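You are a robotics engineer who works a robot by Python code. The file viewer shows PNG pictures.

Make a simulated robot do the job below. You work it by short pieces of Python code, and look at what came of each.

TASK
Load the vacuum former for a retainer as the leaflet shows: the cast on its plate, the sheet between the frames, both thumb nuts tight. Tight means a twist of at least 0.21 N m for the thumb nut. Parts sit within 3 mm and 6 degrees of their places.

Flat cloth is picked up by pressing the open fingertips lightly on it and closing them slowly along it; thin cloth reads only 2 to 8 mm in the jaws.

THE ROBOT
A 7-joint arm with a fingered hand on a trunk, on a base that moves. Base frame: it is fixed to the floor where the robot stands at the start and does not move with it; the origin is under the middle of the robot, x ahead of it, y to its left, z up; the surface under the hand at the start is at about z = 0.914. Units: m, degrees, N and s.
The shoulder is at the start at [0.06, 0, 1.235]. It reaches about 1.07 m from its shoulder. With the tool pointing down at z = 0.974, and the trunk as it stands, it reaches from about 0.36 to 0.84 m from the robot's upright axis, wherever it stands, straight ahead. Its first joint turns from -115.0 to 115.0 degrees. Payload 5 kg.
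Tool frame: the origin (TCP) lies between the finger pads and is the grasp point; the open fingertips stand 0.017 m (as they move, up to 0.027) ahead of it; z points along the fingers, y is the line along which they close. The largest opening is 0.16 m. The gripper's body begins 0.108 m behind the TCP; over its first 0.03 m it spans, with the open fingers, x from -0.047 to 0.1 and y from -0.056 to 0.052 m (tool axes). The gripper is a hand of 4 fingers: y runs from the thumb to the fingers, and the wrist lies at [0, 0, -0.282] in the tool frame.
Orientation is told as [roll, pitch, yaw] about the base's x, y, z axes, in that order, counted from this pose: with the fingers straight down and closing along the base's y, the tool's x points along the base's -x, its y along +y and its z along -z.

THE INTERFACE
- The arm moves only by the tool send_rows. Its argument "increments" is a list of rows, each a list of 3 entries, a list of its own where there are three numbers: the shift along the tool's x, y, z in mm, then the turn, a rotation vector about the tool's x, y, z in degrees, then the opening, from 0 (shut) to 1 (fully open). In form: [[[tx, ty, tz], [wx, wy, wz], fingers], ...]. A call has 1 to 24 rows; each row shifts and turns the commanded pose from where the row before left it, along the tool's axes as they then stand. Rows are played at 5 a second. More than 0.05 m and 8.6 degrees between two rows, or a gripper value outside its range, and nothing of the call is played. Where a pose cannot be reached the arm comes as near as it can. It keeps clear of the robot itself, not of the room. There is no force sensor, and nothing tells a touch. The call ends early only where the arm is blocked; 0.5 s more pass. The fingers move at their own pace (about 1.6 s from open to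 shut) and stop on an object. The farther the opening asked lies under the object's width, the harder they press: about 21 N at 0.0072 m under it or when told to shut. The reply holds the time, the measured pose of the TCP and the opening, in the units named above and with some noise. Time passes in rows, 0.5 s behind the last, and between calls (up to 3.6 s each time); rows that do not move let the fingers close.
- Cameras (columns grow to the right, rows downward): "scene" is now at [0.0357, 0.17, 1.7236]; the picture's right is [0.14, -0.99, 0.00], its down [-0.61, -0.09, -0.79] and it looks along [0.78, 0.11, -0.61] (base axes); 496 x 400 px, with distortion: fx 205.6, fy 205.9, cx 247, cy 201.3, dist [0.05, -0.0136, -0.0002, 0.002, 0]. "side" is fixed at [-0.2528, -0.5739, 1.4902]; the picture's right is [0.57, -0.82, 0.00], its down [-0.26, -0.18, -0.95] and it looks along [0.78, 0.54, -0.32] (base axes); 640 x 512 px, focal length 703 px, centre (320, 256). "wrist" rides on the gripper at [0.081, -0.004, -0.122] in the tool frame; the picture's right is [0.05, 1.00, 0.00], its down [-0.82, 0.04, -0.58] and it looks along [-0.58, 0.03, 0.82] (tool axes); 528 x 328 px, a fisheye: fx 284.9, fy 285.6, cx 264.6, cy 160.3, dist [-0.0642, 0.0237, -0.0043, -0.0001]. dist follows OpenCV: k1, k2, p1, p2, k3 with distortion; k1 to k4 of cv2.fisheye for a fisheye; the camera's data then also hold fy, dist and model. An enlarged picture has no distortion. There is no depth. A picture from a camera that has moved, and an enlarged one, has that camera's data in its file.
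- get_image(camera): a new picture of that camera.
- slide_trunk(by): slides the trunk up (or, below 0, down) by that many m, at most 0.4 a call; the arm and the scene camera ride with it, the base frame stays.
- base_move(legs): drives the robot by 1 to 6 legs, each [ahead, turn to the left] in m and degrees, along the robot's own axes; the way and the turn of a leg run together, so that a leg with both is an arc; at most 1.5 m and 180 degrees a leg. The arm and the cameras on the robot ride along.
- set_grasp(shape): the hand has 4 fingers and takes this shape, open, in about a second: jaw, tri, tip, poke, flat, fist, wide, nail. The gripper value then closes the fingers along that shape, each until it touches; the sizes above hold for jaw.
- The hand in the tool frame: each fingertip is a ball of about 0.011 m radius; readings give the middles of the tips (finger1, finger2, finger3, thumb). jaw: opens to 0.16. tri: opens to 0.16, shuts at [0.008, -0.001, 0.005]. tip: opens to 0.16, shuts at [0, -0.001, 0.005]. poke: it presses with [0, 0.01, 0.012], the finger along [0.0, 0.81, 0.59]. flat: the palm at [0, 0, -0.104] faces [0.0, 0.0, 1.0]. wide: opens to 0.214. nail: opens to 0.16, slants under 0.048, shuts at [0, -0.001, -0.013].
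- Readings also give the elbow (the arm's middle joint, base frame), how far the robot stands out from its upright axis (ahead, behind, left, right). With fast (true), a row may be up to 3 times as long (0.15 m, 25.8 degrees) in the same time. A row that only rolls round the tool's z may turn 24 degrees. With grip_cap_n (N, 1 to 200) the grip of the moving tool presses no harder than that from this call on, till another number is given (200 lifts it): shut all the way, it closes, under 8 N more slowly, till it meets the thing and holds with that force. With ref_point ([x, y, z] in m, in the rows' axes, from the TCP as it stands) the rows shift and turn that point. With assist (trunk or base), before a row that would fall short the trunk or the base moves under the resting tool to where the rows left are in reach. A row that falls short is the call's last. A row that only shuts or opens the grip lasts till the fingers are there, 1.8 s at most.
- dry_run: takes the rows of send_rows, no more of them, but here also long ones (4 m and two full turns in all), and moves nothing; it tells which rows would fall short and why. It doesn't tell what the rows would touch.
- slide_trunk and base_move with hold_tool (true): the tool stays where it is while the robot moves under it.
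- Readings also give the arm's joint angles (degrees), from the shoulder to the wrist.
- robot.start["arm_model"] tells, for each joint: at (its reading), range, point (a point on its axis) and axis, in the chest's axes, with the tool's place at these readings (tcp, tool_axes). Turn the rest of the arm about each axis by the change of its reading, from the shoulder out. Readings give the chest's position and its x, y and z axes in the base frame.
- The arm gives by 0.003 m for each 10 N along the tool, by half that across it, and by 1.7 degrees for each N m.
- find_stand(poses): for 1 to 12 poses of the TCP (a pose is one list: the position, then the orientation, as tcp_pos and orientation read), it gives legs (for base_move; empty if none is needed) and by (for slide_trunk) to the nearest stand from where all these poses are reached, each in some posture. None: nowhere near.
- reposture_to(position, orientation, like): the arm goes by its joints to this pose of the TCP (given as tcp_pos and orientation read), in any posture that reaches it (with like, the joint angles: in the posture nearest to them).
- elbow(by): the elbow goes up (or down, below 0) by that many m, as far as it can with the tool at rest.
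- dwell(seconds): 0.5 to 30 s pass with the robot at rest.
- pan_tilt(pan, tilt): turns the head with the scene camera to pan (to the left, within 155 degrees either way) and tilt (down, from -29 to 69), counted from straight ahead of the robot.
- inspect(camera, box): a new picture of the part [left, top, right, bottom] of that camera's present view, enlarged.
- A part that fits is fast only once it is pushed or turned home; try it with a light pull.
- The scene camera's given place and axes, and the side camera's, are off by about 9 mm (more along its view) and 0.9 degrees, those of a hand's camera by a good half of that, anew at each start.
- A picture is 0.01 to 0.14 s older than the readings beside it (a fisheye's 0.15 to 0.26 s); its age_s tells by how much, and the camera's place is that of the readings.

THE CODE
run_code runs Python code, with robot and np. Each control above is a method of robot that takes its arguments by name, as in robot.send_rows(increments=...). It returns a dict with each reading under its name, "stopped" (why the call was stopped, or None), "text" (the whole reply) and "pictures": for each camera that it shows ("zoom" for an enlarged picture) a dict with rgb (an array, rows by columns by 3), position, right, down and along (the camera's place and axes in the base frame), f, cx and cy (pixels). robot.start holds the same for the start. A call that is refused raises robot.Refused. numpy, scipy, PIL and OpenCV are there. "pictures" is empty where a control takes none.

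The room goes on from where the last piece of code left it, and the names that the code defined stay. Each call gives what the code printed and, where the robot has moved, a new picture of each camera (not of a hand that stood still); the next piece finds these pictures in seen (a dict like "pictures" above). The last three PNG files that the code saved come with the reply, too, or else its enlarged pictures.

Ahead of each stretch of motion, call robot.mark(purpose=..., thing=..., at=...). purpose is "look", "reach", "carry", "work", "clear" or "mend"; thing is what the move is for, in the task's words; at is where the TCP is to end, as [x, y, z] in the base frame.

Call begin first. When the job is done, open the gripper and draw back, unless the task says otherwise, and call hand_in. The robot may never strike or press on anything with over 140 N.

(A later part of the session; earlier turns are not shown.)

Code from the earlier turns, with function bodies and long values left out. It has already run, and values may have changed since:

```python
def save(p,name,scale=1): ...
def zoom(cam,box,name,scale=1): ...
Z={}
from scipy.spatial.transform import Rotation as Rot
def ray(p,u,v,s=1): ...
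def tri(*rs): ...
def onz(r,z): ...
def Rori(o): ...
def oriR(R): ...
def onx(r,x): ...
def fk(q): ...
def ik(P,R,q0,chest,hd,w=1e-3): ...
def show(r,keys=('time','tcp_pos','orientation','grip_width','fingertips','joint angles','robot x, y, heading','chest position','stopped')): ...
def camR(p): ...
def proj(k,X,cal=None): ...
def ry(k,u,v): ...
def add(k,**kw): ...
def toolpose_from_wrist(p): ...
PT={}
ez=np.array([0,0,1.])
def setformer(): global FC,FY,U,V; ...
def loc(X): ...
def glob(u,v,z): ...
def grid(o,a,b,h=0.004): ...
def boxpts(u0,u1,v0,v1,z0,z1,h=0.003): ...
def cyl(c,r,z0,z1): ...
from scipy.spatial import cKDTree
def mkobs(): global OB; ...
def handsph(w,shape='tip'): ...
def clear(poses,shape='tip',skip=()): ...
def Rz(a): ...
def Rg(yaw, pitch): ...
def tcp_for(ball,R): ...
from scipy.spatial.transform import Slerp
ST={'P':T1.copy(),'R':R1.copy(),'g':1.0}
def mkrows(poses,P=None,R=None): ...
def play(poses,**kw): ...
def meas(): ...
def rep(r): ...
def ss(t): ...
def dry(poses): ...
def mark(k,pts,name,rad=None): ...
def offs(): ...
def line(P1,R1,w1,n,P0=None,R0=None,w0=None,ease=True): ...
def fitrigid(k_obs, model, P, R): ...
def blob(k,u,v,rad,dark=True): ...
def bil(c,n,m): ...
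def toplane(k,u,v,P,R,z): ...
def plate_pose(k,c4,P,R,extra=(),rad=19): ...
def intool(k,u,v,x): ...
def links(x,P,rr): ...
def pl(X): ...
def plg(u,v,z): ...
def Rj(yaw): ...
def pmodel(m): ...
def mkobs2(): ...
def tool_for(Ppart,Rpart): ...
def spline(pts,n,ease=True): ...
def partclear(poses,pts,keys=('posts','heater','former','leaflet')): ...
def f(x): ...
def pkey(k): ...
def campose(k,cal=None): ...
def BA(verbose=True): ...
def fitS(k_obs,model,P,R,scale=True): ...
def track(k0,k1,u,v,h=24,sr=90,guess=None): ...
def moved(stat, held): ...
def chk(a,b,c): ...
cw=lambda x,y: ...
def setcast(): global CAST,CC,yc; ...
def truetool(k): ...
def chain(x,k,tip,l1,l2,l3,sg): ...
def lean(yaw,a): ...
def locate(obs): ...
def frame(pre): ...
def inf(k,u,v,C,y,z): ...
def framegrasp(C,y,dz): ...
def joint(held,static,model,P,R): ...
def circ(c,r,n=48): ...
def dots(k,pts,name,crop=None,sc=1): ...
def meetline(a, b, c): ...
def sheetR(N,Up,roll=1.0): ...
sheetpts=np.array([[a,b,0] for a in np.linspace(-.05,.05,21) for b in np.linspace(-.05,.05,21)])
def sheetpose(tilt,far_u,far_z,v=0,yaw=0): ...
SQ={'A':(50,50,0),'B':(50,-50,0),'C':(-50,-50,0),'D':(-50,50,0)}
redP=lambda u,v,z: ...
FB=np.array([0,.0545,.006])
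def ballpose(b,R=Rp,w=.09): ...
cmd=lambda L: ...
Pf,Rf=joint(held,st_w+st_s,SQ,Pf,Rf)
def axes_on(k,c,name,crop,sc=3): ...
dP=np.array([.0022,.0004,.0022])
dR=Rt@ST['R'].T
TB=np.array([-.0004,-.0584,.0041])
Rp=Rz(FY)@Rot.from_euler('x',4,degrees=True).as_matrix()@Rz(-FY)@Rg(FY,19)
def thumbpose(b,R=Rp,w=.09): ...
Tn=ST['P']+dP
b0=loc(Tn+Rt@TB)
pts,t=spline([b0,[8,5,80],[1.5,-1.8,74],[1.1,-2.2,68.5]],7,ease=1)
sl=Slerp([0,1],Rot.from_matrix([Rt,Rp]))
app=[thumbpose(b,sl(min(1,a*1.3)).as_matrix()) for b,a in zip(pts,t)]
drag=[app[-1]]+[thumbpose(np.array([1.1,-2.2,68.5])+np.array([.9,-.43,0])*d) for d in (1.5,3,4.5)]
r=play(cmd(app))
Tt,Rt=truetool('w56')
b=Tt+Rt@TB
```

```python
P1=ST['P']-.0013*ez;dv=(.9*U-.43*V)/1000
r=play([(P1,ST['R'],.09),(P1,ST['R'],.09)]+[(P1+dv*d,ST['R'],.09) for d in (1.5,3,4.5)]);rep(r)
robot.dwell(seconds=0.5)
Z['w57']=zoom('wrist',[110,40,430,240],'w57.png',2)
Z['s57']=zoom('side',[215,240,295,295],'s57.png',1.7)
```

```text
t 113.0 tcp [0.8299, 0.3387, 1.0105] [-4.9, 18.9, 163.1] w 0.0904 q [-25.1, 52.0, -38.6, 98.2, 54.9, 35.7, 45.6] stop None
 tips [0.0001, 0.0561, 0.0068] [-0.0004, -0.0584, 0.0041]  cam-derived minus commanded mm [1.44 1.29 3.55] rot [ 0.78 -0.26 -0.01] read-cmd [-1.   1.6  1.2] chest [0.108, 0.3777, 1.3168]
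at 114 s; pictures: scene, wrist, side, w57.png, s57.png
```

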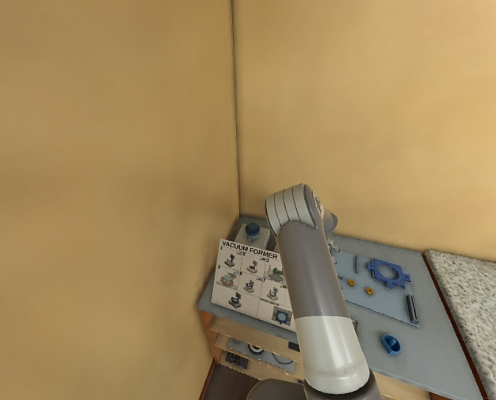

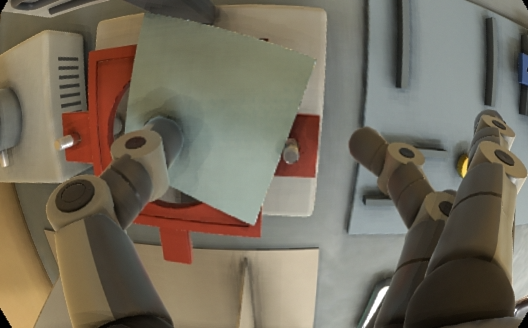

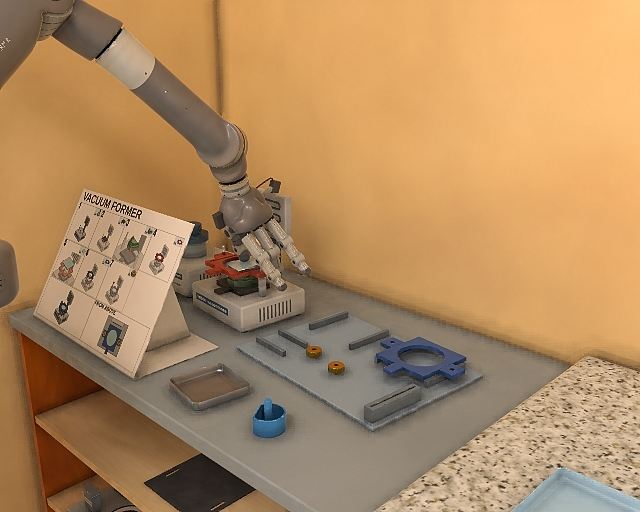

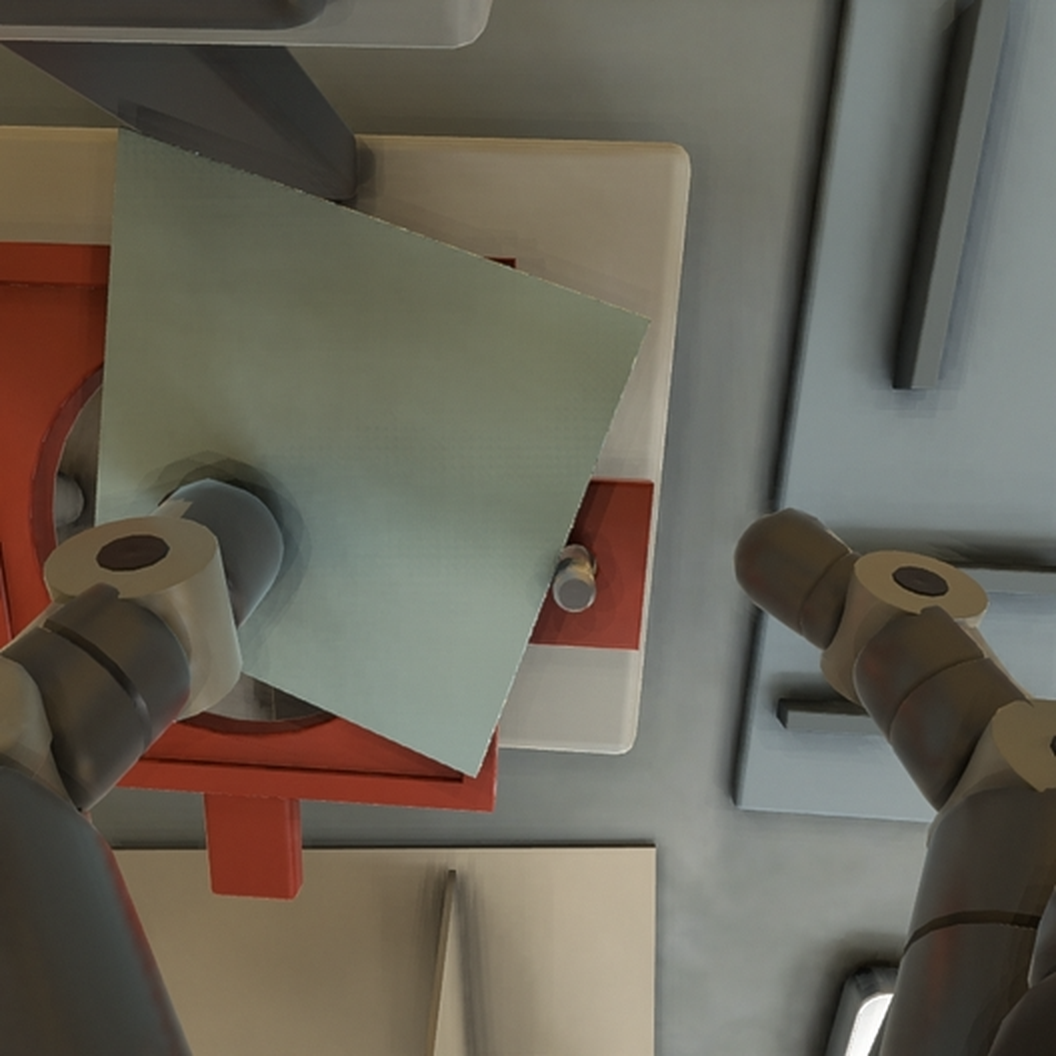

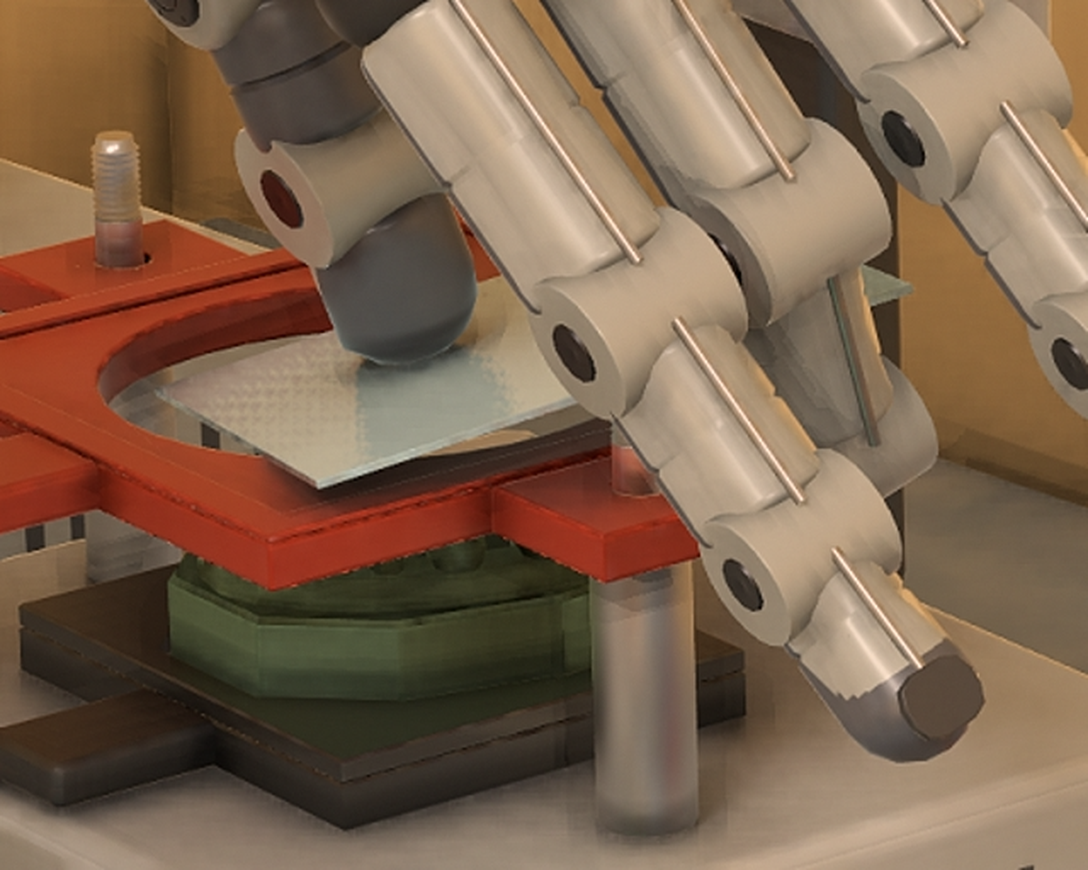

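```python
st_w=[('w57',redP(58.75,-58.75,56.5),516,259),('w57',redP(-58.75,-58.75,56.5),494,812),('w57','postR',576,595)]
st_s=[('s57','postL',114,134),('s57',redP(-58.75,-58.75,56.5),268,541)]
held=[('w57','A',119,127),('w57','B',651,321),('w57','C',478,777),('s57','C',319,484),('s57','D',157,391),('s57','B',910,286)]
Pf,Rf=joint(held,st_w+st_s,SQ,Pf,Rf)
for n in 'ABCD': x=loc(Pf+Rf@np.array(SQ[n])/1000);print(n,x.round(1),np.hypot(x[0]-.4,x[1]+.3).round(1))
print('post tip in sheet frame',Rf.T@(PT['postR']-Pf)*1000)
Tt,Rt=truetool('w57');b=Tt+Rt@TB;print(loc(b),Rf.T@(b-Pf)*1000,'dP',(Tt-ST['P'])*1000,Rot.from_matrix(Rt@ST['R'].T).as_rotvec(degrees=True))
# strut behind the leaflet
print(loc(onz(ry('w57',451,871),0.893)), loc(onz(ry('w57',655,847),0.893)))
```

```text
res [('w57', 'A', [0.2, -0.3]), ('w57', 'B', [0.6, -0.8]), ('w57', 'C', [-0.5, 0.2]), ('s57', 'C', [-2.3, 0.8]), ('s57', 'D', [-2.1, 0.2]), ('s57', 'B', [2.4, -0.6]), ('w57', '', [-1.2, 1.4]), ('w57', '', [-0.4, -0.9]), ('w57', 'postR', [0.9, 0.6]), ('s57', 'postL', [0.5, 2.6]), ('s57', '', [0.3, -2.0])]
part [ 15.31 -22.14  63.02] [ -9.38 -10.87 -16.11] cam corr [-0.1 -0.2 -0.1  0.  -1.9  1.7]
A [77.6 11.2 64.4] 78.1
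B [ 47.3 -82.7  80.5] 94.8
C [-47.  -55.5  61.6] 72.8
D [-16.7  38.5  45.6] 42.4
post tip in sheet frame [  2.3373 -55.5363   5.027 ]
[ 4.6452 -2.8912 69.4264] [-14.0977  13.8182  11.6415] dP [1.8189 1.803  3.5905] [ 0.8365 -0.2836 -0.1333]
[-153.4125  -36.8314  -51.3348] [-135.7981 -117.4739  -51.3348]
at 114 s; pictures: none, as the robot has not moved
```

```python
P1=ST['P']+dv*1.8
r=play([(P1,ST['R'],.09)]+[(P1+ez*h,ST['R'],.09) for h in (.002,.005,.009,.012)]);rep(r)
robot.dwell(seconds=0.5)
Z['w58']=zoom('wrist',[110,40,430,240],'w58.png',2)
Z['s58']=zoom('side',[215,240,295,295],'s58.png',1.7)
```

```text
t 115.1 tcp [0.8321, 0.3372, 1.0217] [-4.5, 19.0, 163.2] w 0.0895 q [-26.1, 51.5, -40.0, 97.9, 53.0, 36.9, 47.1] stop None
 tips [0.0001, 0.0561, 0.0068] [-0.0007, -0.0576, 0.0035]  cam-derived minus commanded mm [1.41 1.7  2.86] rot [ 0.4  -0.23 -0.13] read-cmd [-0.2  1.3  0.4] chest [0.1083, 0.3778, 1.3168]
at 116 s; pictures: scene, wrist, side, w58.png, s58.png
```

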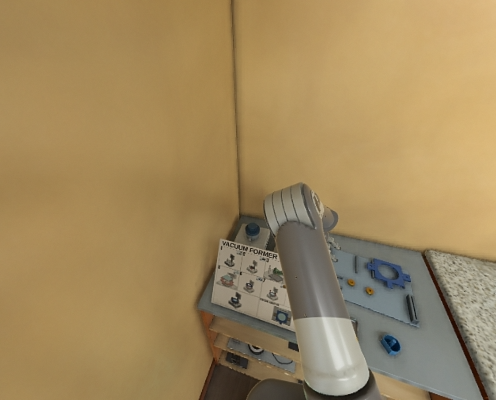

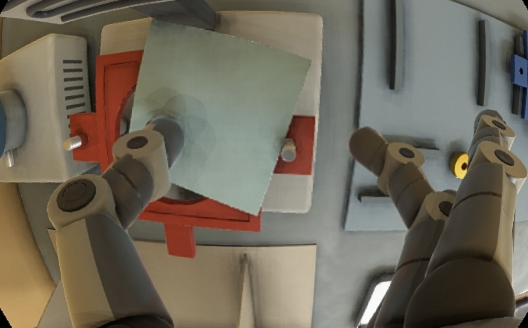

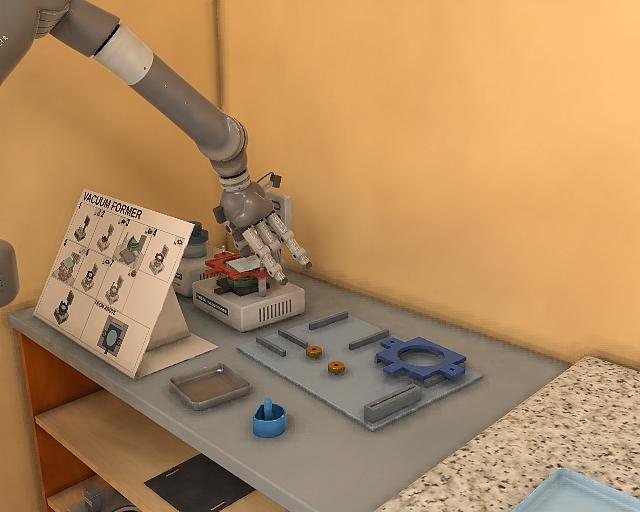

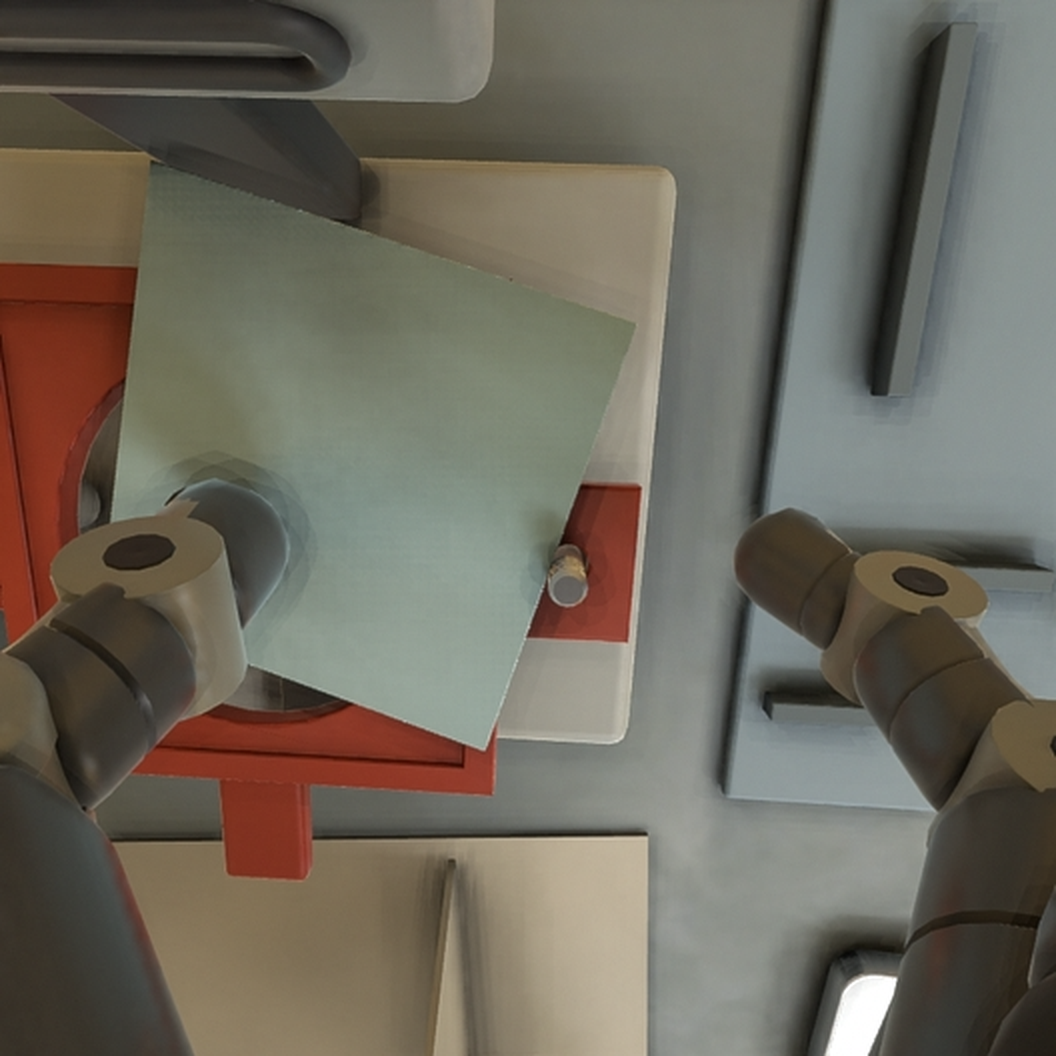

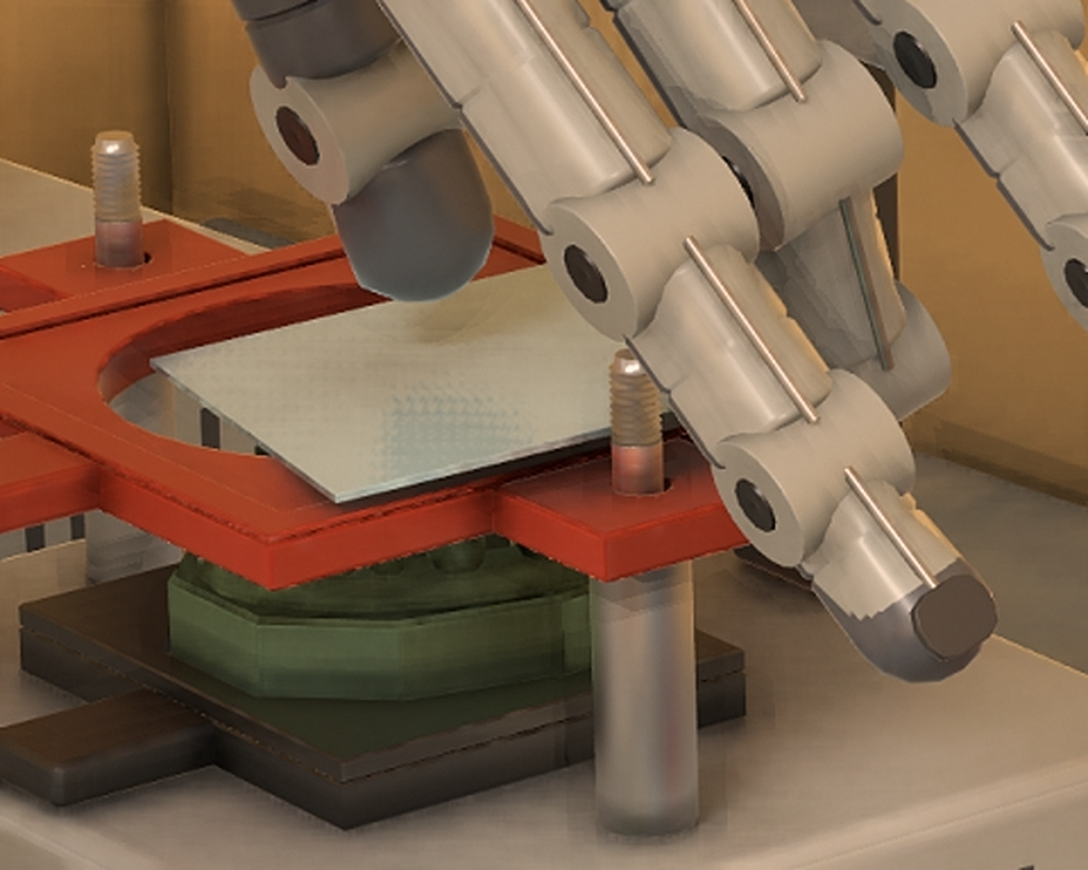

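```python
st_w=[('w58',redP(58.75,-58.75,56.5),512,279),('w58',redP(-58.75,-58.75,56.5),493,795),('w58','postR',569,591)]
st_s=[('s58','postL',114,134),('s58',redP(-58.75,-58.75,56.5),268,541)]
held=[('w58','A',151,161),('w58','B',636,324),('w58','C',486,751),('s58','C',336,496),('s58','D',150,359)]
Pf,Rf=joint(held,st_w+st_s,SQ,Pf,Rf)
for n in 'ABCD': x=loc(Pf+Rf@np.array(SQ[n])/1000);print(n,x.round(1),np.hypot(x[0]-.4,x[1]+.3).round(1))
print('post tip in sheet frame',Rf.T@(PT['postR']-Pf)*1000,Rf.T@(PT['postR']-.014*ez-Pf)*1000)
Tt,Rt=truetool('w58');print('dP',(Tt-ST['P'])*1000,Rot.from_matrix(Rt@ST['R'].T).as_rotvec(degrees=True))
Z['s58b']=zoom('side',[250,258,276,280],'s58b.png',1.7)
Z['w58b']=zoom('wrist',[255,115,325,185],'w58b.png',2)
```

```text
res [('w58', 'A', [0.1, -0.3]), ('w58', 'B', [1.1, -1.3]), ('w58', 'C', [-0.2, -0.1]), ('s58', 'C', [-0.9, 0.1]), ('s58', 'D', [-1.2, 0.1]), ('w58', '', [-1.0, 2.9]), ('w58', '', [-0.6, -0.3]), ('w58', 'postR', [0.3, 0.2]), ('s58', 'postL', [0.5, 2.6]), ('s58', '', [0.3, -2.0])]
part [ 16.78 -22.66  60.38] [ -4.91  -5.59 -15.49] cam corr [-0.1 -0.9 -0.4  0.6 -1.2  1.4]
A [78.4 11.9 61. ] 79.0
B [ 51.  -83.8  69.5] 97.7
C [-44.9 -57.3  59.8] 72.8
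D [-17.5  38.5  51.3] 42.7
post tip in sheet frame [ -0.8387 -55.1146  12.3289] [ -2.2029 -53.9227  -1.5534]
dP [2.4189 1.429  2.9096] [ 0.4337 -0.2565 -0.2161]
at 116 s; pictures: s58b.png, w58b.png
```

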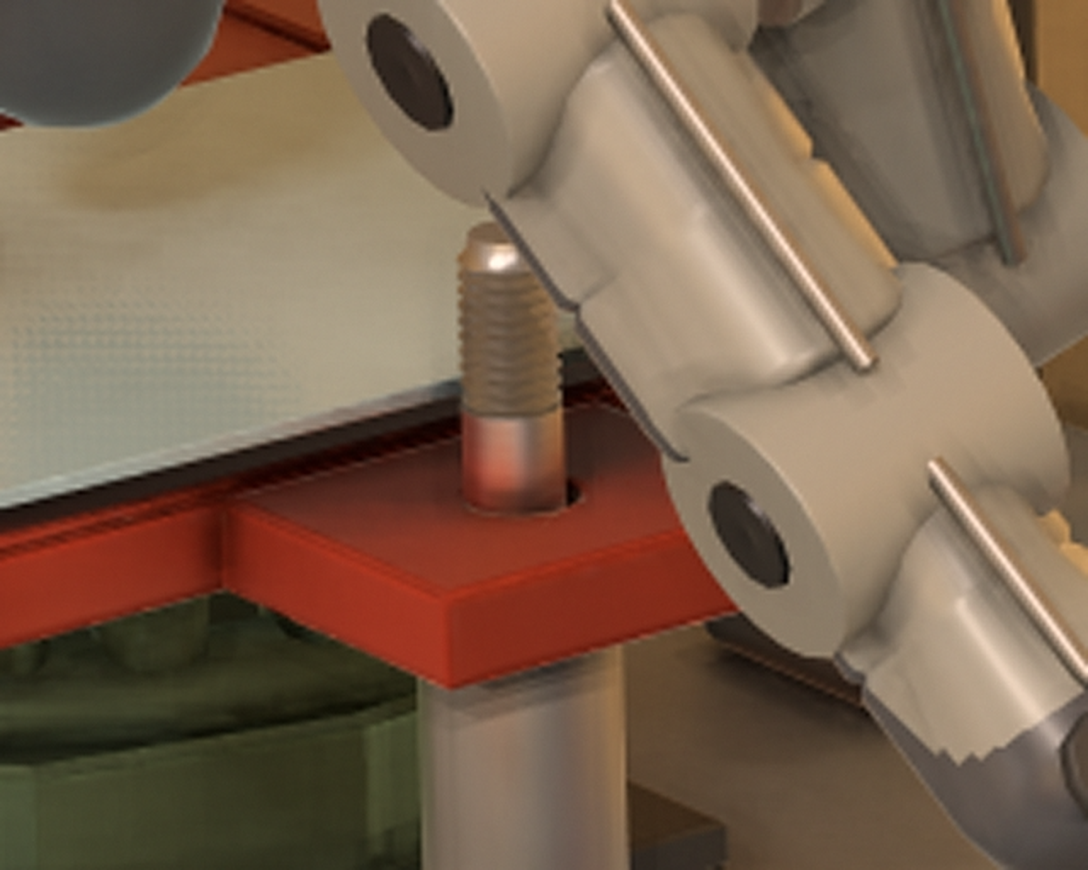

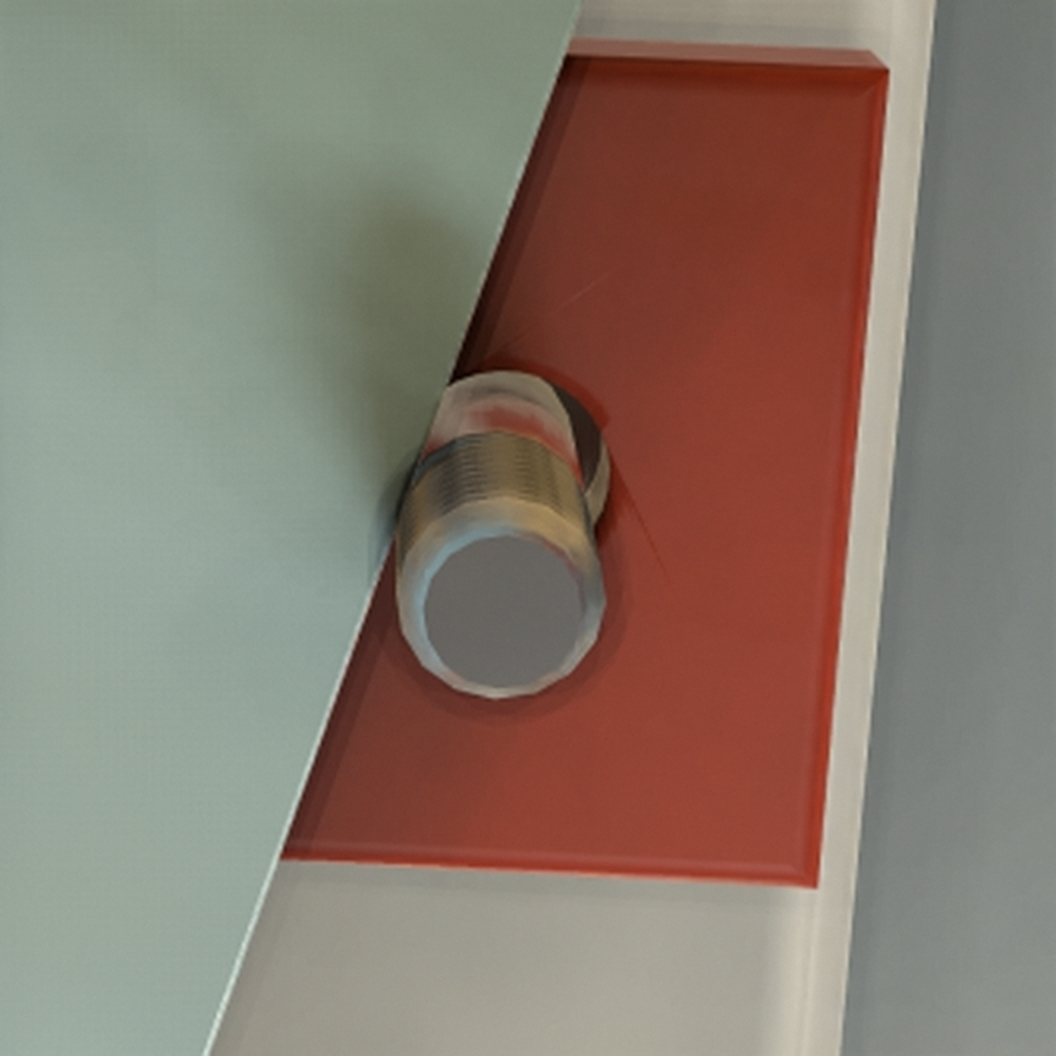

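```python
dP=np.array([.0022,.0011,.0026]);dR=Rot.from_rotvec(np.radians([.25,-.15,-.05])).as_matrix()
FB=np.array([0.0001,.0561,.0068]);TB=np.array([-.0007,-.0576,.0035])
Rp=Rz(FY)@Rot.from_euler('x',2.5,degrees=True).as_matrix()@Rz(-FY)@Rg(FY,32)
def ballpose(b,R=None,w=.09): R=Rp if R is None else R;return (glob(*b)-R@FB,R,w)
Rn=dR@ST['R'];b0=loc(ST['P']+dP+Rn@FB);print(b0)
pts,t=spline([b0,[25,-106,82],[39,-92,85],[42.2,-87.7,80]],6,ease=0)
sl=Slerp([0,1],Rot.from_matrix([Rn,Rp]))
app=[ballpose(b,sl(min(1,a*1.5)).as_matrix()) for b,a in zip(pts,t)]
down=[ballpose([42.2,-87.7,z]) for z in (76,72,68.5,66.8)]
push=[ballpose([42.3,v,67]) for v in np.linspace(-85,-64,7)]
for P,R,w in app+down+push: print(loc(P+R@TB).round(1),loc(P+R@FB).round(1))
OB['sheet']=cKDTree(Pf+sheetpts@Rf.T)
print(clear(app,'tip'));print(clear(down+push,'tip',skip=('sheet',)))
print(max(np.linalg.norm(r_[1]) for r_ in mkrows(cmd(app+down+push))))
```

```text
[   7.8157 -118.2539   69.0219]
[12.  -1.3 85.2] [  13.8 -114.5   74.9]
[17.7  3.2 88.8] [  19.9 -110.2   79.5]
[23.6  8.2 90.6] [  25.9 -105.2   82.3]
[30.  14.3 91.4] [ 32.4 -99.1  84.1]
[35.8 20.6 92.3] [ 38.3 -92.9  85. ]
[39.8 25.8 87.3] [ 42.2 -87.7  80. ]
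[39.8 25.8 83.3] [ 42.2 -87.7  76. ]
[39.8 25.8 79.3] [ 42.2 -87.7  72. ]
[39.8 25.8 75.8] [ 42.2 -87.7  68.5]
[39.8 25.8 74.1] [ 42.2 -87.7  66.8]
[39.9 28.5 74.3] [ 42.3 -85.   67. ]
[39.9 32.  74.3] [ 42.3 -81.5  67. ]
[39.9 35.5 74.3] [ 42.3 -78.   67. ]
[39.9 39.  74.3] [ 42.3 -74.5  67. ]
[39.9 42.5 74.3] [ 42.3 -71.   67. ]
[39.9 46.  74.3] [ 42.3 -67.5  67. ]
[39.9 49.5 74.3] [ 42.3 -64.   67. ]
{'leaflet': (np.float64(84.6), 3, (0, 0, -282)), 'heater': (np.float64(26.2), 5, (0, -57, 4)), 'posts': (np.float64(25.0), 2, (0, 55, 6)), 'former': (np.float64(65.6), 0, (0, 55, 6)), 'sheet': (np.float64(2.2), 5, (0, 55, 6))}
{'leaflet': (np.float64(75.8), 3, (0, 0, -282)), 'heater': (np.float64(23.7), 9, (86, -4, -128)), 'posts': (np.float64(13.5), 10, (0, 64, -21)), 'former': (np.float64(56.5), 3, (0, 55, 6))}
3.257990985254563
at 116 s; pictures: none, as the robot has not moved
```

```python
robot.mark(purpose='mend',thing='sheet',at=push[-1][0].round(4).tolist())
r=play(cmd(app+down));rep(r)
robot.dwell(seconds=0.5)
Z['w59']=zoom('wrist',[110,60,430,260],'w59.png',2)
Z['s59']=zoom('side',[215,240,295,295],'s59.png',1.7)
```

```text
t 117.9 tcp [0.872, 0.3567, 1.0171] [-2.9, 31.9, 163.0] w 0.0897 q [-24.7, 49.4, -30.6, 100.5, 74.0, 14.0, 38.1] stop None
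 tips [0.0001, 0.0561, 0.0068] [-0.0007, -0.0576, 0.0035]  cam-derived minus commanded mm [ 1.   -0.88  1.18] rot [ 0.23 -0.25 -0.21] read-cmd [-0.1 -0.4  0.4] chest [0.1083, 0.3779, 1.3081]
at 119 s; pictures: scene, wrist, side, w59.png, s59.png
```

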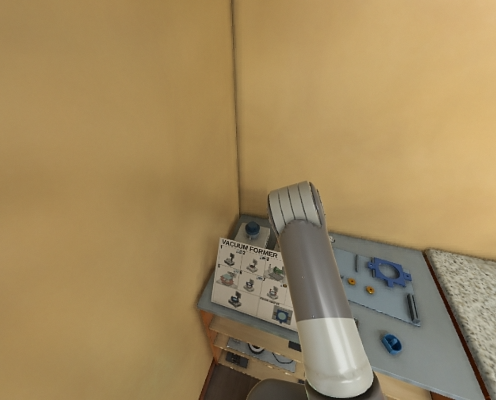

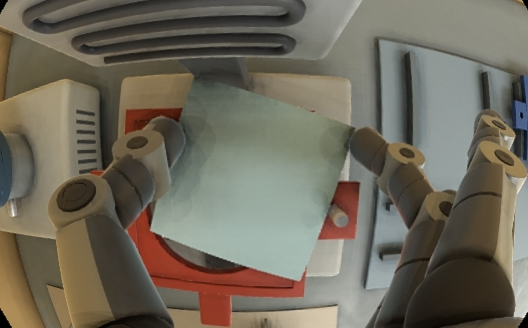

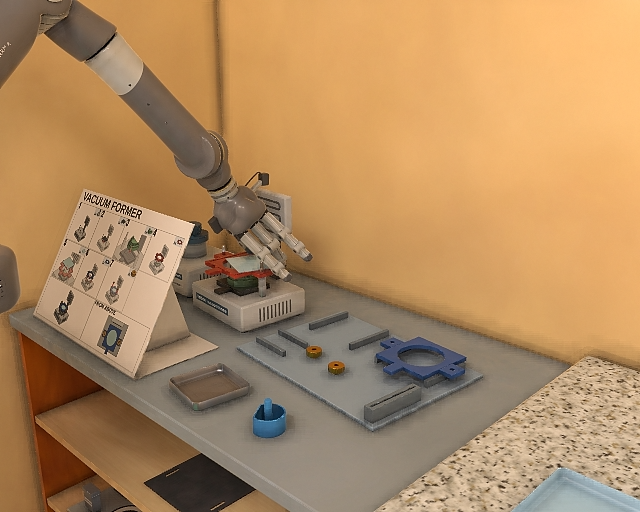

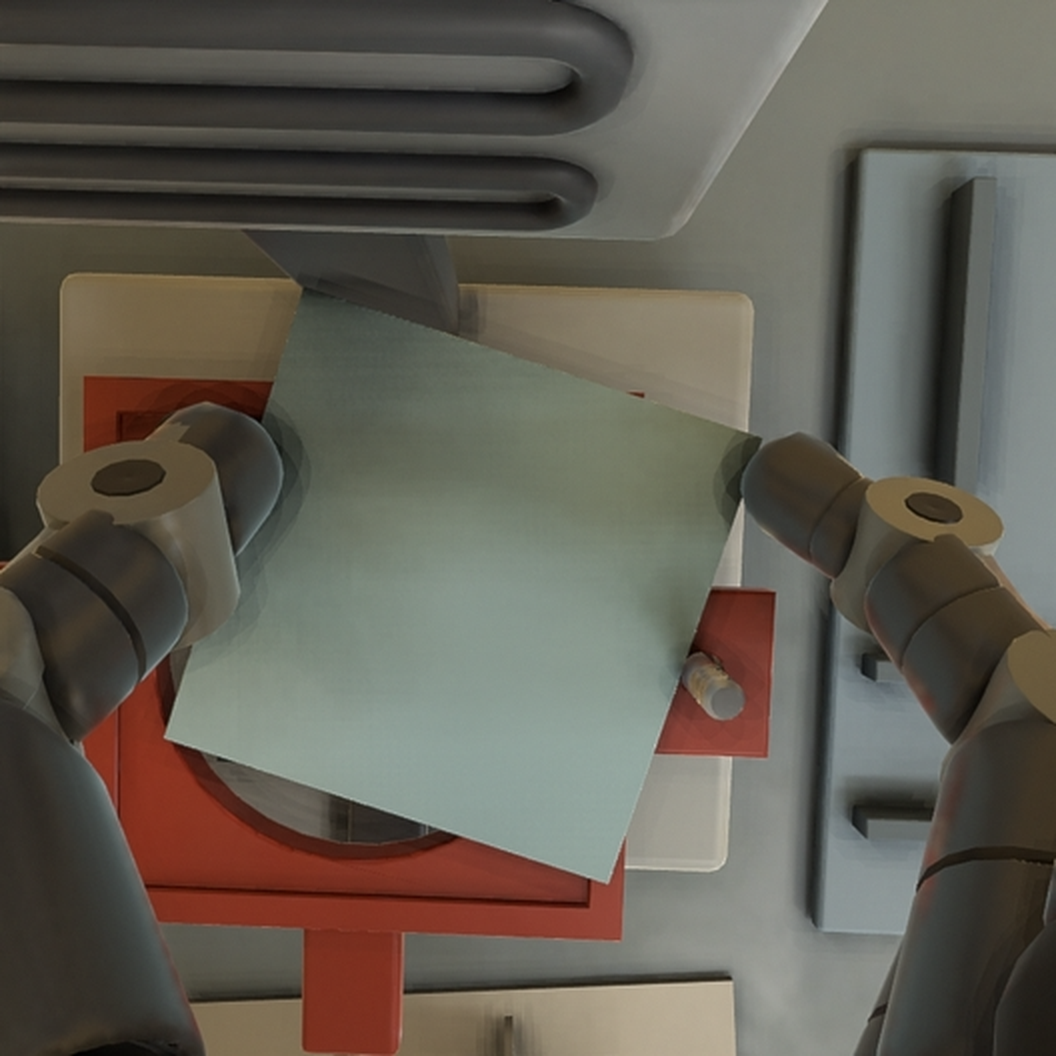

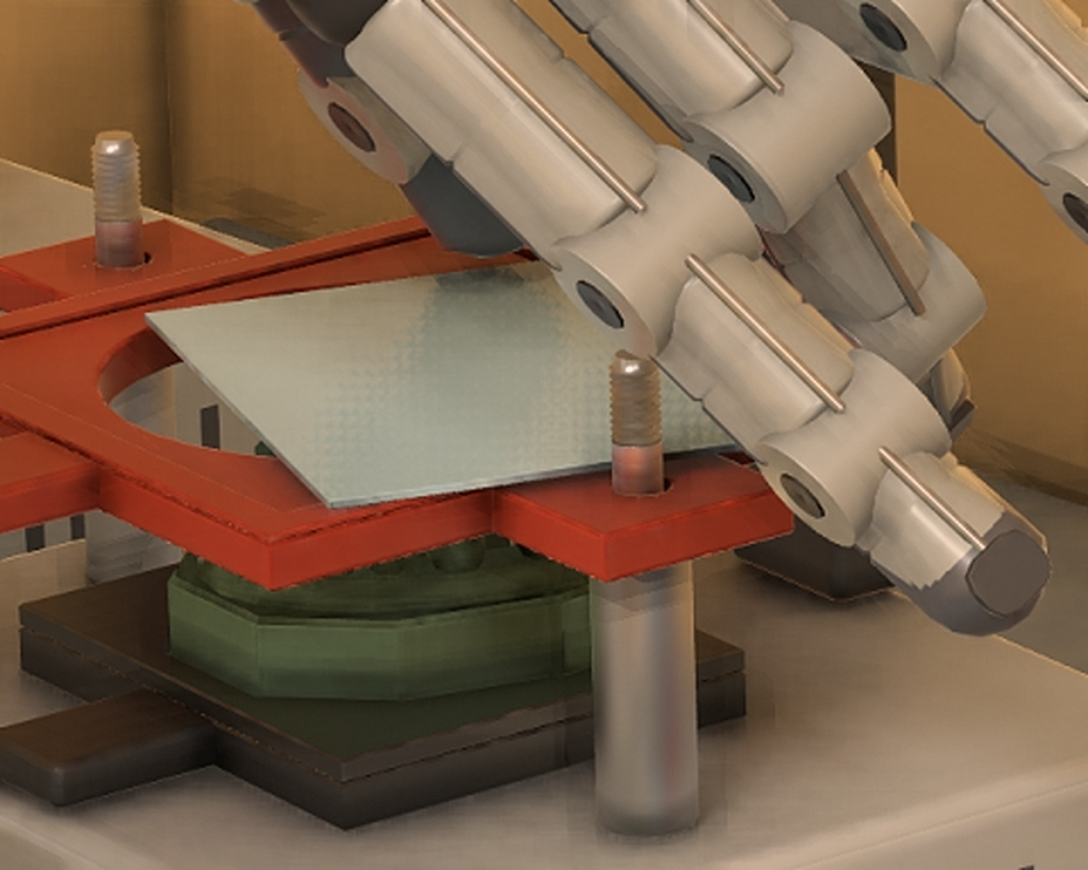

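```python
st_w=[('w59',redP(58.75,-58.75,56.5),644,393),('w59',redP(-58.75,-58.75,56.5),621,940),('w59',redP(58.75,58.75,56.5),84,376),('w59','postR',726,702)]
st_s=[('s59','postL',114,134),('s59',redP(-58.75,-58.75,56.5),268,541)]
held=[('w59','A',303,287),('w59','B',762,437),('w59','C',608,883),('w59','D',165,739),('s59','C',329,503),('s59','D',145,314)]
Pf,Rf=joint(held,st_w+st_s,SQ,Pf,Rf)
for n in 'ABCD': x=loc(Pf+Rf@np.array(SQ[n])/1000);print(n,x.round(1))
Tt,Rt=truetool('w59');b=Tt+Rt@FB;print(loc(b),Rf.T@(b-Pf)*1000,loc(Tt+Rt@TB),'dP',(Tt-ST['P'])*1000,Rot.from_matrix(Rt@ST['R'].T).as_rotvec(degrees=True))
```

```text
res [('w59', 'A', [0.6, -0.6]), ('w59', 'B', [-0.1, -0.4]), ('w59', 'C', [1.1, 0.5]), ('w59', 'D', [-1.4, -0.5]), ('s59', 'C', [0.0, 0.3]), ('s59', 'D', [-1.3, 0.4]), ('w59', '', [-1.9, 0.5]), ('w59', '', [-1.0, -0.8]), ('w59', '', [0.4, 0.7]), ('w59', 'postR', [1.4, 0.4]), ('s59', 'postL', [0.5, 2.6]), ('s59', '', [0.3, -2.0])]
part [ 16.87 -22.    58.1 ] [  0.1    0.32 -16.28] cam corr [-1.2 -0.6 -0.5 -0.4 -1.4  1.2]
A [78.9 12.  57.9]
B [ 50.8 -84.   57.7]
C [-45.1 -56.   58.3]
D [-17.1  40.   58.5]
[ 41.87   -88.4529  65.8422] [ 42.5864 -56.7691   8.072 ] [39.8783 25.0297 73.388 ] dP [1.8857 0.4033 1.7442] [ 0.3362 -0.2502 -0.2746]
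at 119 s; pictures: none, as the robot has not moved
```

```python
P0=ST['P'].copy();R0=ST['R'].copy()
N=8
poses=[(P0+(V*.0235+U*.0003+ez*.0005)*(0.5*i/N+0.5*ss(i/N)),R0,.09) for i in range(1,N+1)]
r=play(poses);rep(r)
robot.dwell(seconds=0.5)
Z['w60']=zoom('wrist',[110,60,430,260],'w60.png',2)
Z['s60']=zoom('side',[205,240,285,295],'s60.png',1.7)
```

```text
t 120.4 tcp [0.88, 0.3793, 1.019] [-2.9, 32.0, 163.1] w 0.09 q [-29.1, 51.3, -34.2, 98.9, 70.5, 16.1, 44.5] stop None
 tips [0.0001, 0.0561, 0.0068] [-0.0007, -0.0576, 0.0035]  cam-derived minus commanded mm [2.06 0.5  2.39] rot [ 0.27 -0.2  -0.17] read-cmd [ 1.5 -0.4  1.8] chest [0.1083, 0.3779, 1.3082]
at 121 s; pictures: scene, wrist, side, w60.png, s60.png
```

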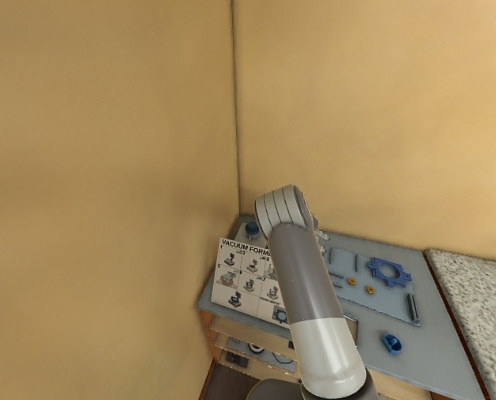

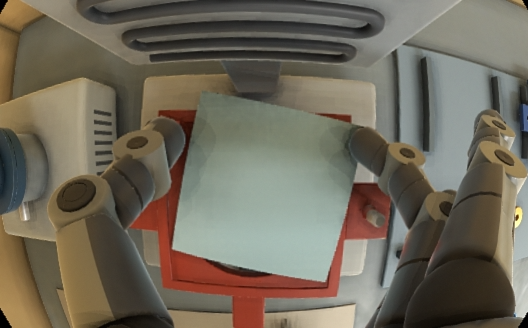

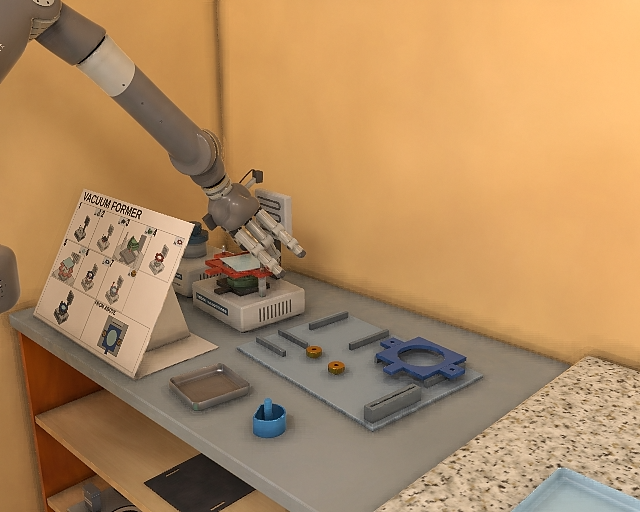

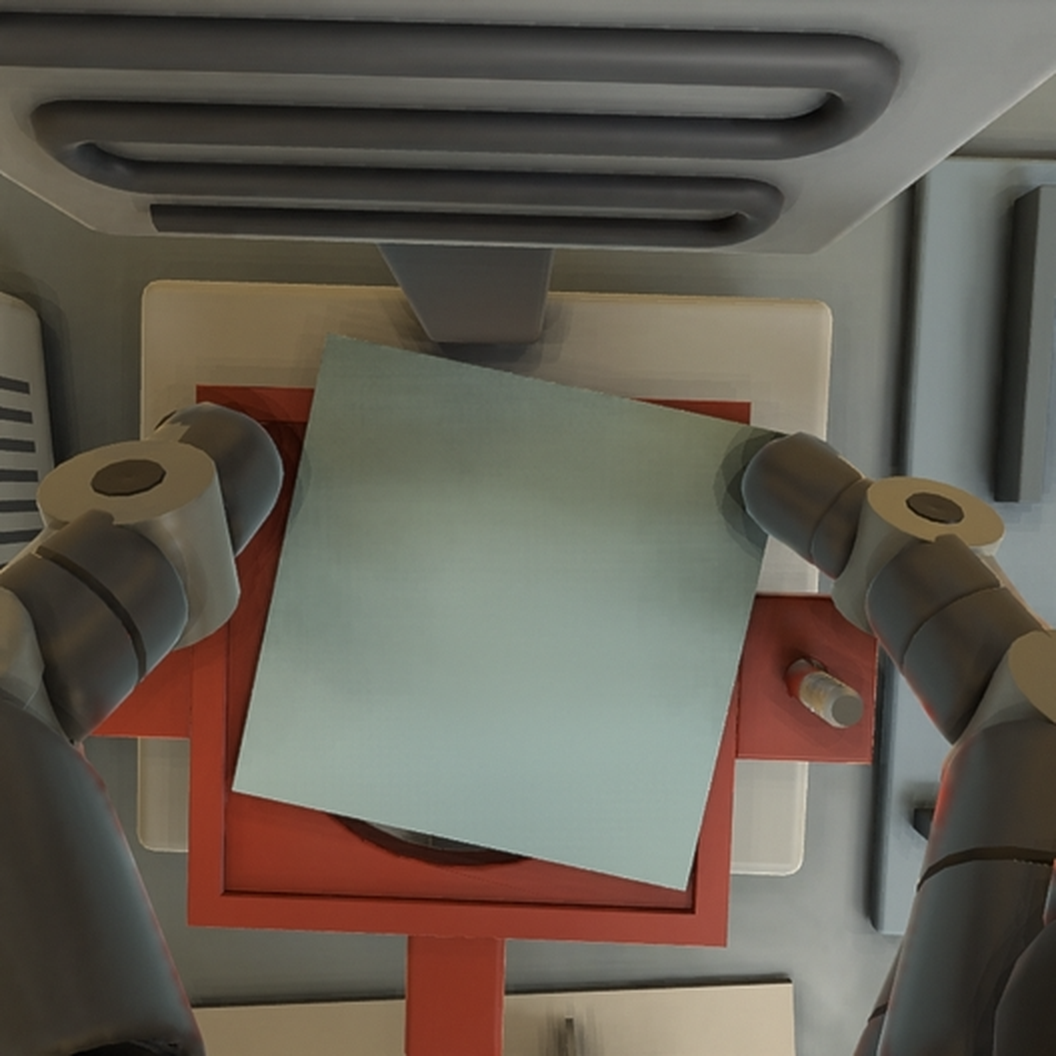

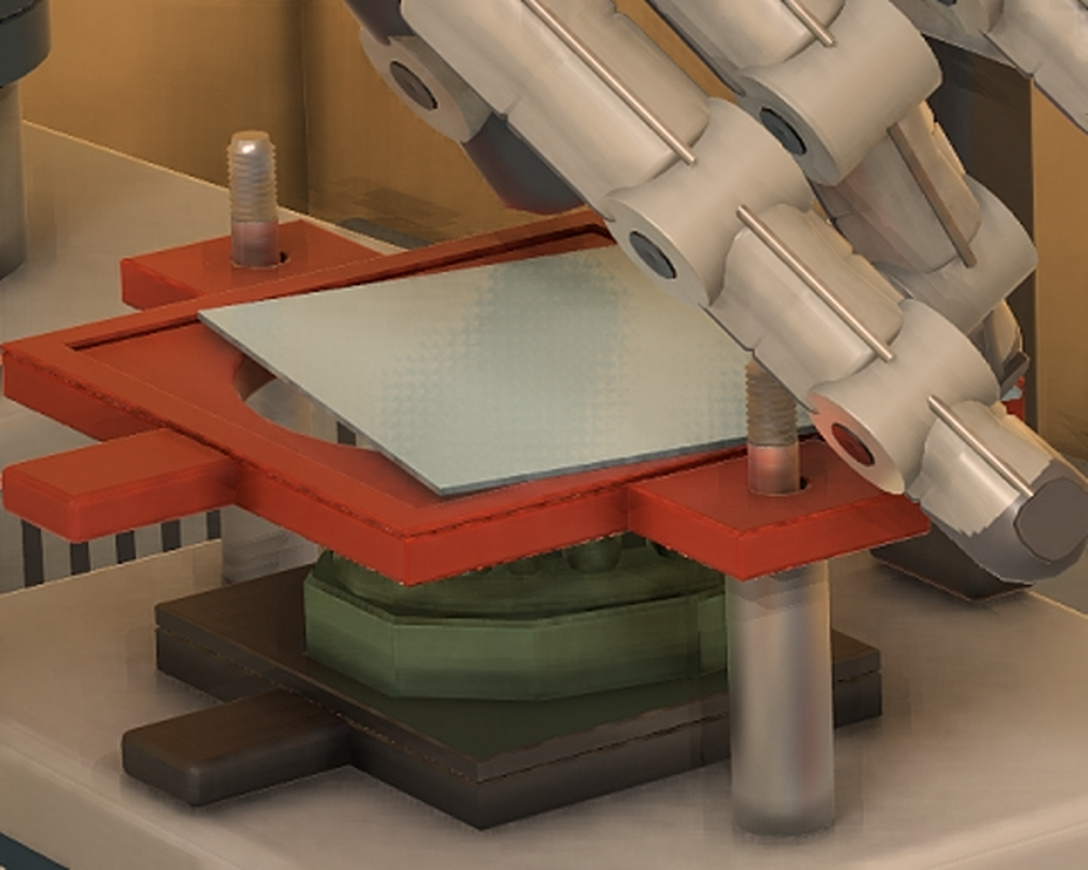

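```python
st_w=[('w60',redP(58.75,-58.75,56.5),751,402),('w60',redP(-58.75,-58.75,56.5),727,946),('w60',redP(58.75,58.75,56.5),197,385),('w60',redP(-58.75,58.75,56.5),188,925),('w60','postR',847,712)]
st_s=[('s60','postL',250,134),('s60',redP(-58.75,-58.75,56.5),404,541)]
held=[('w60','A',327,335),('w60','C',686,890),('w60','D',232,790),('s60','C',441,490),('s60','D',197,312)]
Pf,Rf=joint(held,st_w+st_s,SQ,Pf,Rf)
for n in 'ABCD': x=loc(Pf+Rf@np.array(SQ[n])/1000);print(n,x.round(1))
Tt,Rt=truetool('w60');b=Tt+Rt@FB;print(loc(b),Rf.T@(b-Pf)*1000,loc(Tt+Rt@TB),'dP',(Tt-ST['P'])*1000,Rot.from_matrix(Rt@ST['R'].T).as_rotvec(degrees=True))
for n,(u,v) in dict(NL=(224,893),NR=(692,910),FL=(233,420)).items(): print(n,loc(onz(ry('w60',u,v),FC[2]+.0565)).round(1))
```

```text
res [('w60', 'A', [0.6, -0.6]), ('w60', 'C', [0.0, 0.0]), ('w60', 'D', [-1.3, 0.8]), ('s60', 'C', [0.5, 0.0]), ('s60', 'D', [-0.2, 0.7]), ('w60', '', [0.2, 1.2]), ('w60', '', [-2.0, -0.3]), ('w60', '', [-1.0, 0.8]), ('w60', '', [0.9, -0.8]), ('w60', 'postR', [2.3, -0.9]), ('s60', 'postL', [0.5, 2.6]), ('s60', '', [0.3, -2.0])]
part [12.99 -9.23 56.86] [ -0.02   2.12 -10.3 ] cam corr [ 0.7 -0.4 -0.   2.4 -1.   0.4]
A [71.1 31.  55. ]
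B [ 53.2 -67.4  55. ]
C [-45.1 -49.5  58.7]
D [-27.2  48.9  58.7]
[ 43.0328 -65.2798  67.1429] [ 39.1732 -49.7795  11.7242] [40.8974 48.205  74.6171] dP [ 2.5562 -0.1154  2.5044] [ 0.2723 -0.358  -0.2096]
NL [-51.   50.8  56.5]
NR [-50.7 -51.5  56.5]
FL [52.2 50.5 56.5]
at 121 s; pictures: none, as the robot has not moved
```

```python
dP=np.array([.0022,.0002,.0022]);dR=Rot.from_rotvec(np.radians([.25,-.25,-.15])).as_matrix()
Wp=.056
def pairpose(cu,cv,yaw,z,x=-28,ln=7,w=Wp):
    # z: height of the finger ball's middle; the thumb ball's middle is 1.0 mm higher
    R=Rz(FY+yaw)@Rot.from_euler('x',-1.2,degrees=True).as_matrix()@Rg(0,ln)
    c=glob(cu,cv,z+.5)+Rz(FY+yaw)@np.array([x,0,0])/1000
    return (c-R@np.array([0,-.001,.005]),R,w)
P,R,w=pairpose(13,-9.2,-10.3,67);print(loc(P+R@np.array([0,.039,.0062])),loc(P+R@np.array([0,-.041,.004])))
Pn,Rn=ST['P']+dP,dR@ST['R'];Pe,Re,_=pairpose(13,-9.2,-10.3,73)
pts,t=spline([Pn,Pn+.007*ez-.002*U,(Pn+Pe)/2+.013*ez,Pe+.004*ez+.004*U,Pe],9,ease=1)
sl=Slerp([0,1],Rot.from_matrix([Rn,Re]))
app=[(p,sl(ss((a-.1)/.9)).as_matrix(),.09+(Wp-.09)*ss((a-.1)/.7)) for p,a in zip(pts,t)]
for P,R,w in app: print(loc(P+R@np.array([0,w/2+.011,.0062])).round(1),loc(P+R@np.array([0,-w/2-.013,.004])).round(1))
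print(clear(app,'tip',skip=('sheet',)))
print(clear([pairpose(13,-9.2,-10.3,66.5),pairpose(0,0,0,66)],'tip',skip=('sheet',)))
print(max(np.linalg.norm(r_[1]) for r_ in mkrows(cmd(app))))
```

```text
[-21.5599 -43.591   67.1469] [-7.5144 35.1955 67.6546]
[ 41.4 -65.   71.7] [40.4 48.8 78.5]
[ 38.6 -64.6  75.8] [37.9 48.5 82.6]
[ 30.6 -61.5  79.2] [32.  46.4 85.5]
[ 18.5 -56.   82. ] [23.3 42.5 87.2]
[  6.7 -49.9  82.9] [14.9 38.  86.7]
[ -4.1 -45.4  81.5] [ 6.8 35.3 83.8]
[-13.  -43.9  78.9] [-0.1 35.1 80.1]
[-18.8 -43.6  76.1] [-4.9 35.2 76.7]
[-21.6 -43.6  73.1] [-7.5 35.2 73.7]
{'leaflet': (np.float64(80.0), 0, (0, 0, -282)), 'heater': (np.float64(7.0), 8, (86, -4, -128)), 'posts': (np.float64(10.9), 3, (0, 51, -3)), 'former': (np.float64(60.9), 0, (0, 55, 6))}
{'leaflet': (np.float64(84.7), 0, (-30, 121, -12)), 'heater': (np.float64(4.0), 0, (86, -4, -128)), 'posts': (np.float64(13.0), 0, (0, -49, -17)), 'former': (np.float64(55.2), 1, (0, -40, 4))}
6.513278275185239
at 121 s; pictures: none, as the robot has not moved
```

```python
XP=-33
Pe,Re,_=pairpose(13,-9.2,-10.3,72.5,x=XP)
pts,t=spline([Pn,Pn+.007*ez-.002*U,(Pn+Pe)/2+.013*ez,Pe+.004*ez+.003*U,Pe],9,ease=1)
app=[(p,sl(ss((a-.15)/.85)).as_matrix(),.09+(Wp-.09)*ss((a-.1)/.7)) for p,a in zip(pts,t)]
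print(clear(app,'tip',skip=('sheet',)),max(np.linalg.norm(r_[1]) for r_ in mkrows(cmd(app))))
robot.mark(purpose='mend',thing='sheet',at=pairpose(.4,-.3,0,66.5,x=XP)[0].round(4).tolist())
r=play(cmd(app));rep(r)
robot.dwell(seconds=0.5)
Z['w61']=zoom('wrist',[110,0,430,230],'w61.png',2)
Z['s61']=zoom('side',[205,240,285,295],'s61.png',1.7)
```

```text
{'leaflet': (np.float64(80.2), 0, (0, 0, -282)), 'heater': (np.float64(10.9), 8, (86, -4, -128)), 'posts': (np.float64(9.9), 3, (0, 51, -3)), 'former': (np.float64(61.2), 0, (0, 55, 6))} 6.75644960685714
t 123.1 tcp [0.8226, 0.3995, 1.0225] [1.4, 6.8, 154.7] w 0.0552 q [-36.6, 60.8, -51.6, 84.9, 33.8, 62.4, 71.2] stop None
 tips [-0.0004, 0.0377, 0.0061] [-0.0003, -0.0394, 0.0034]  cam-derived minus commanded mm [2.4  1.51 2.22] rot [ 0.27  0.01 -0.16] read-cmd [-0.  -0.7  2.4] chest [0.1084, 0.378, 1.3081]
at 124 s; pictures: scene, wrist, side, w61.png, s61.png
```

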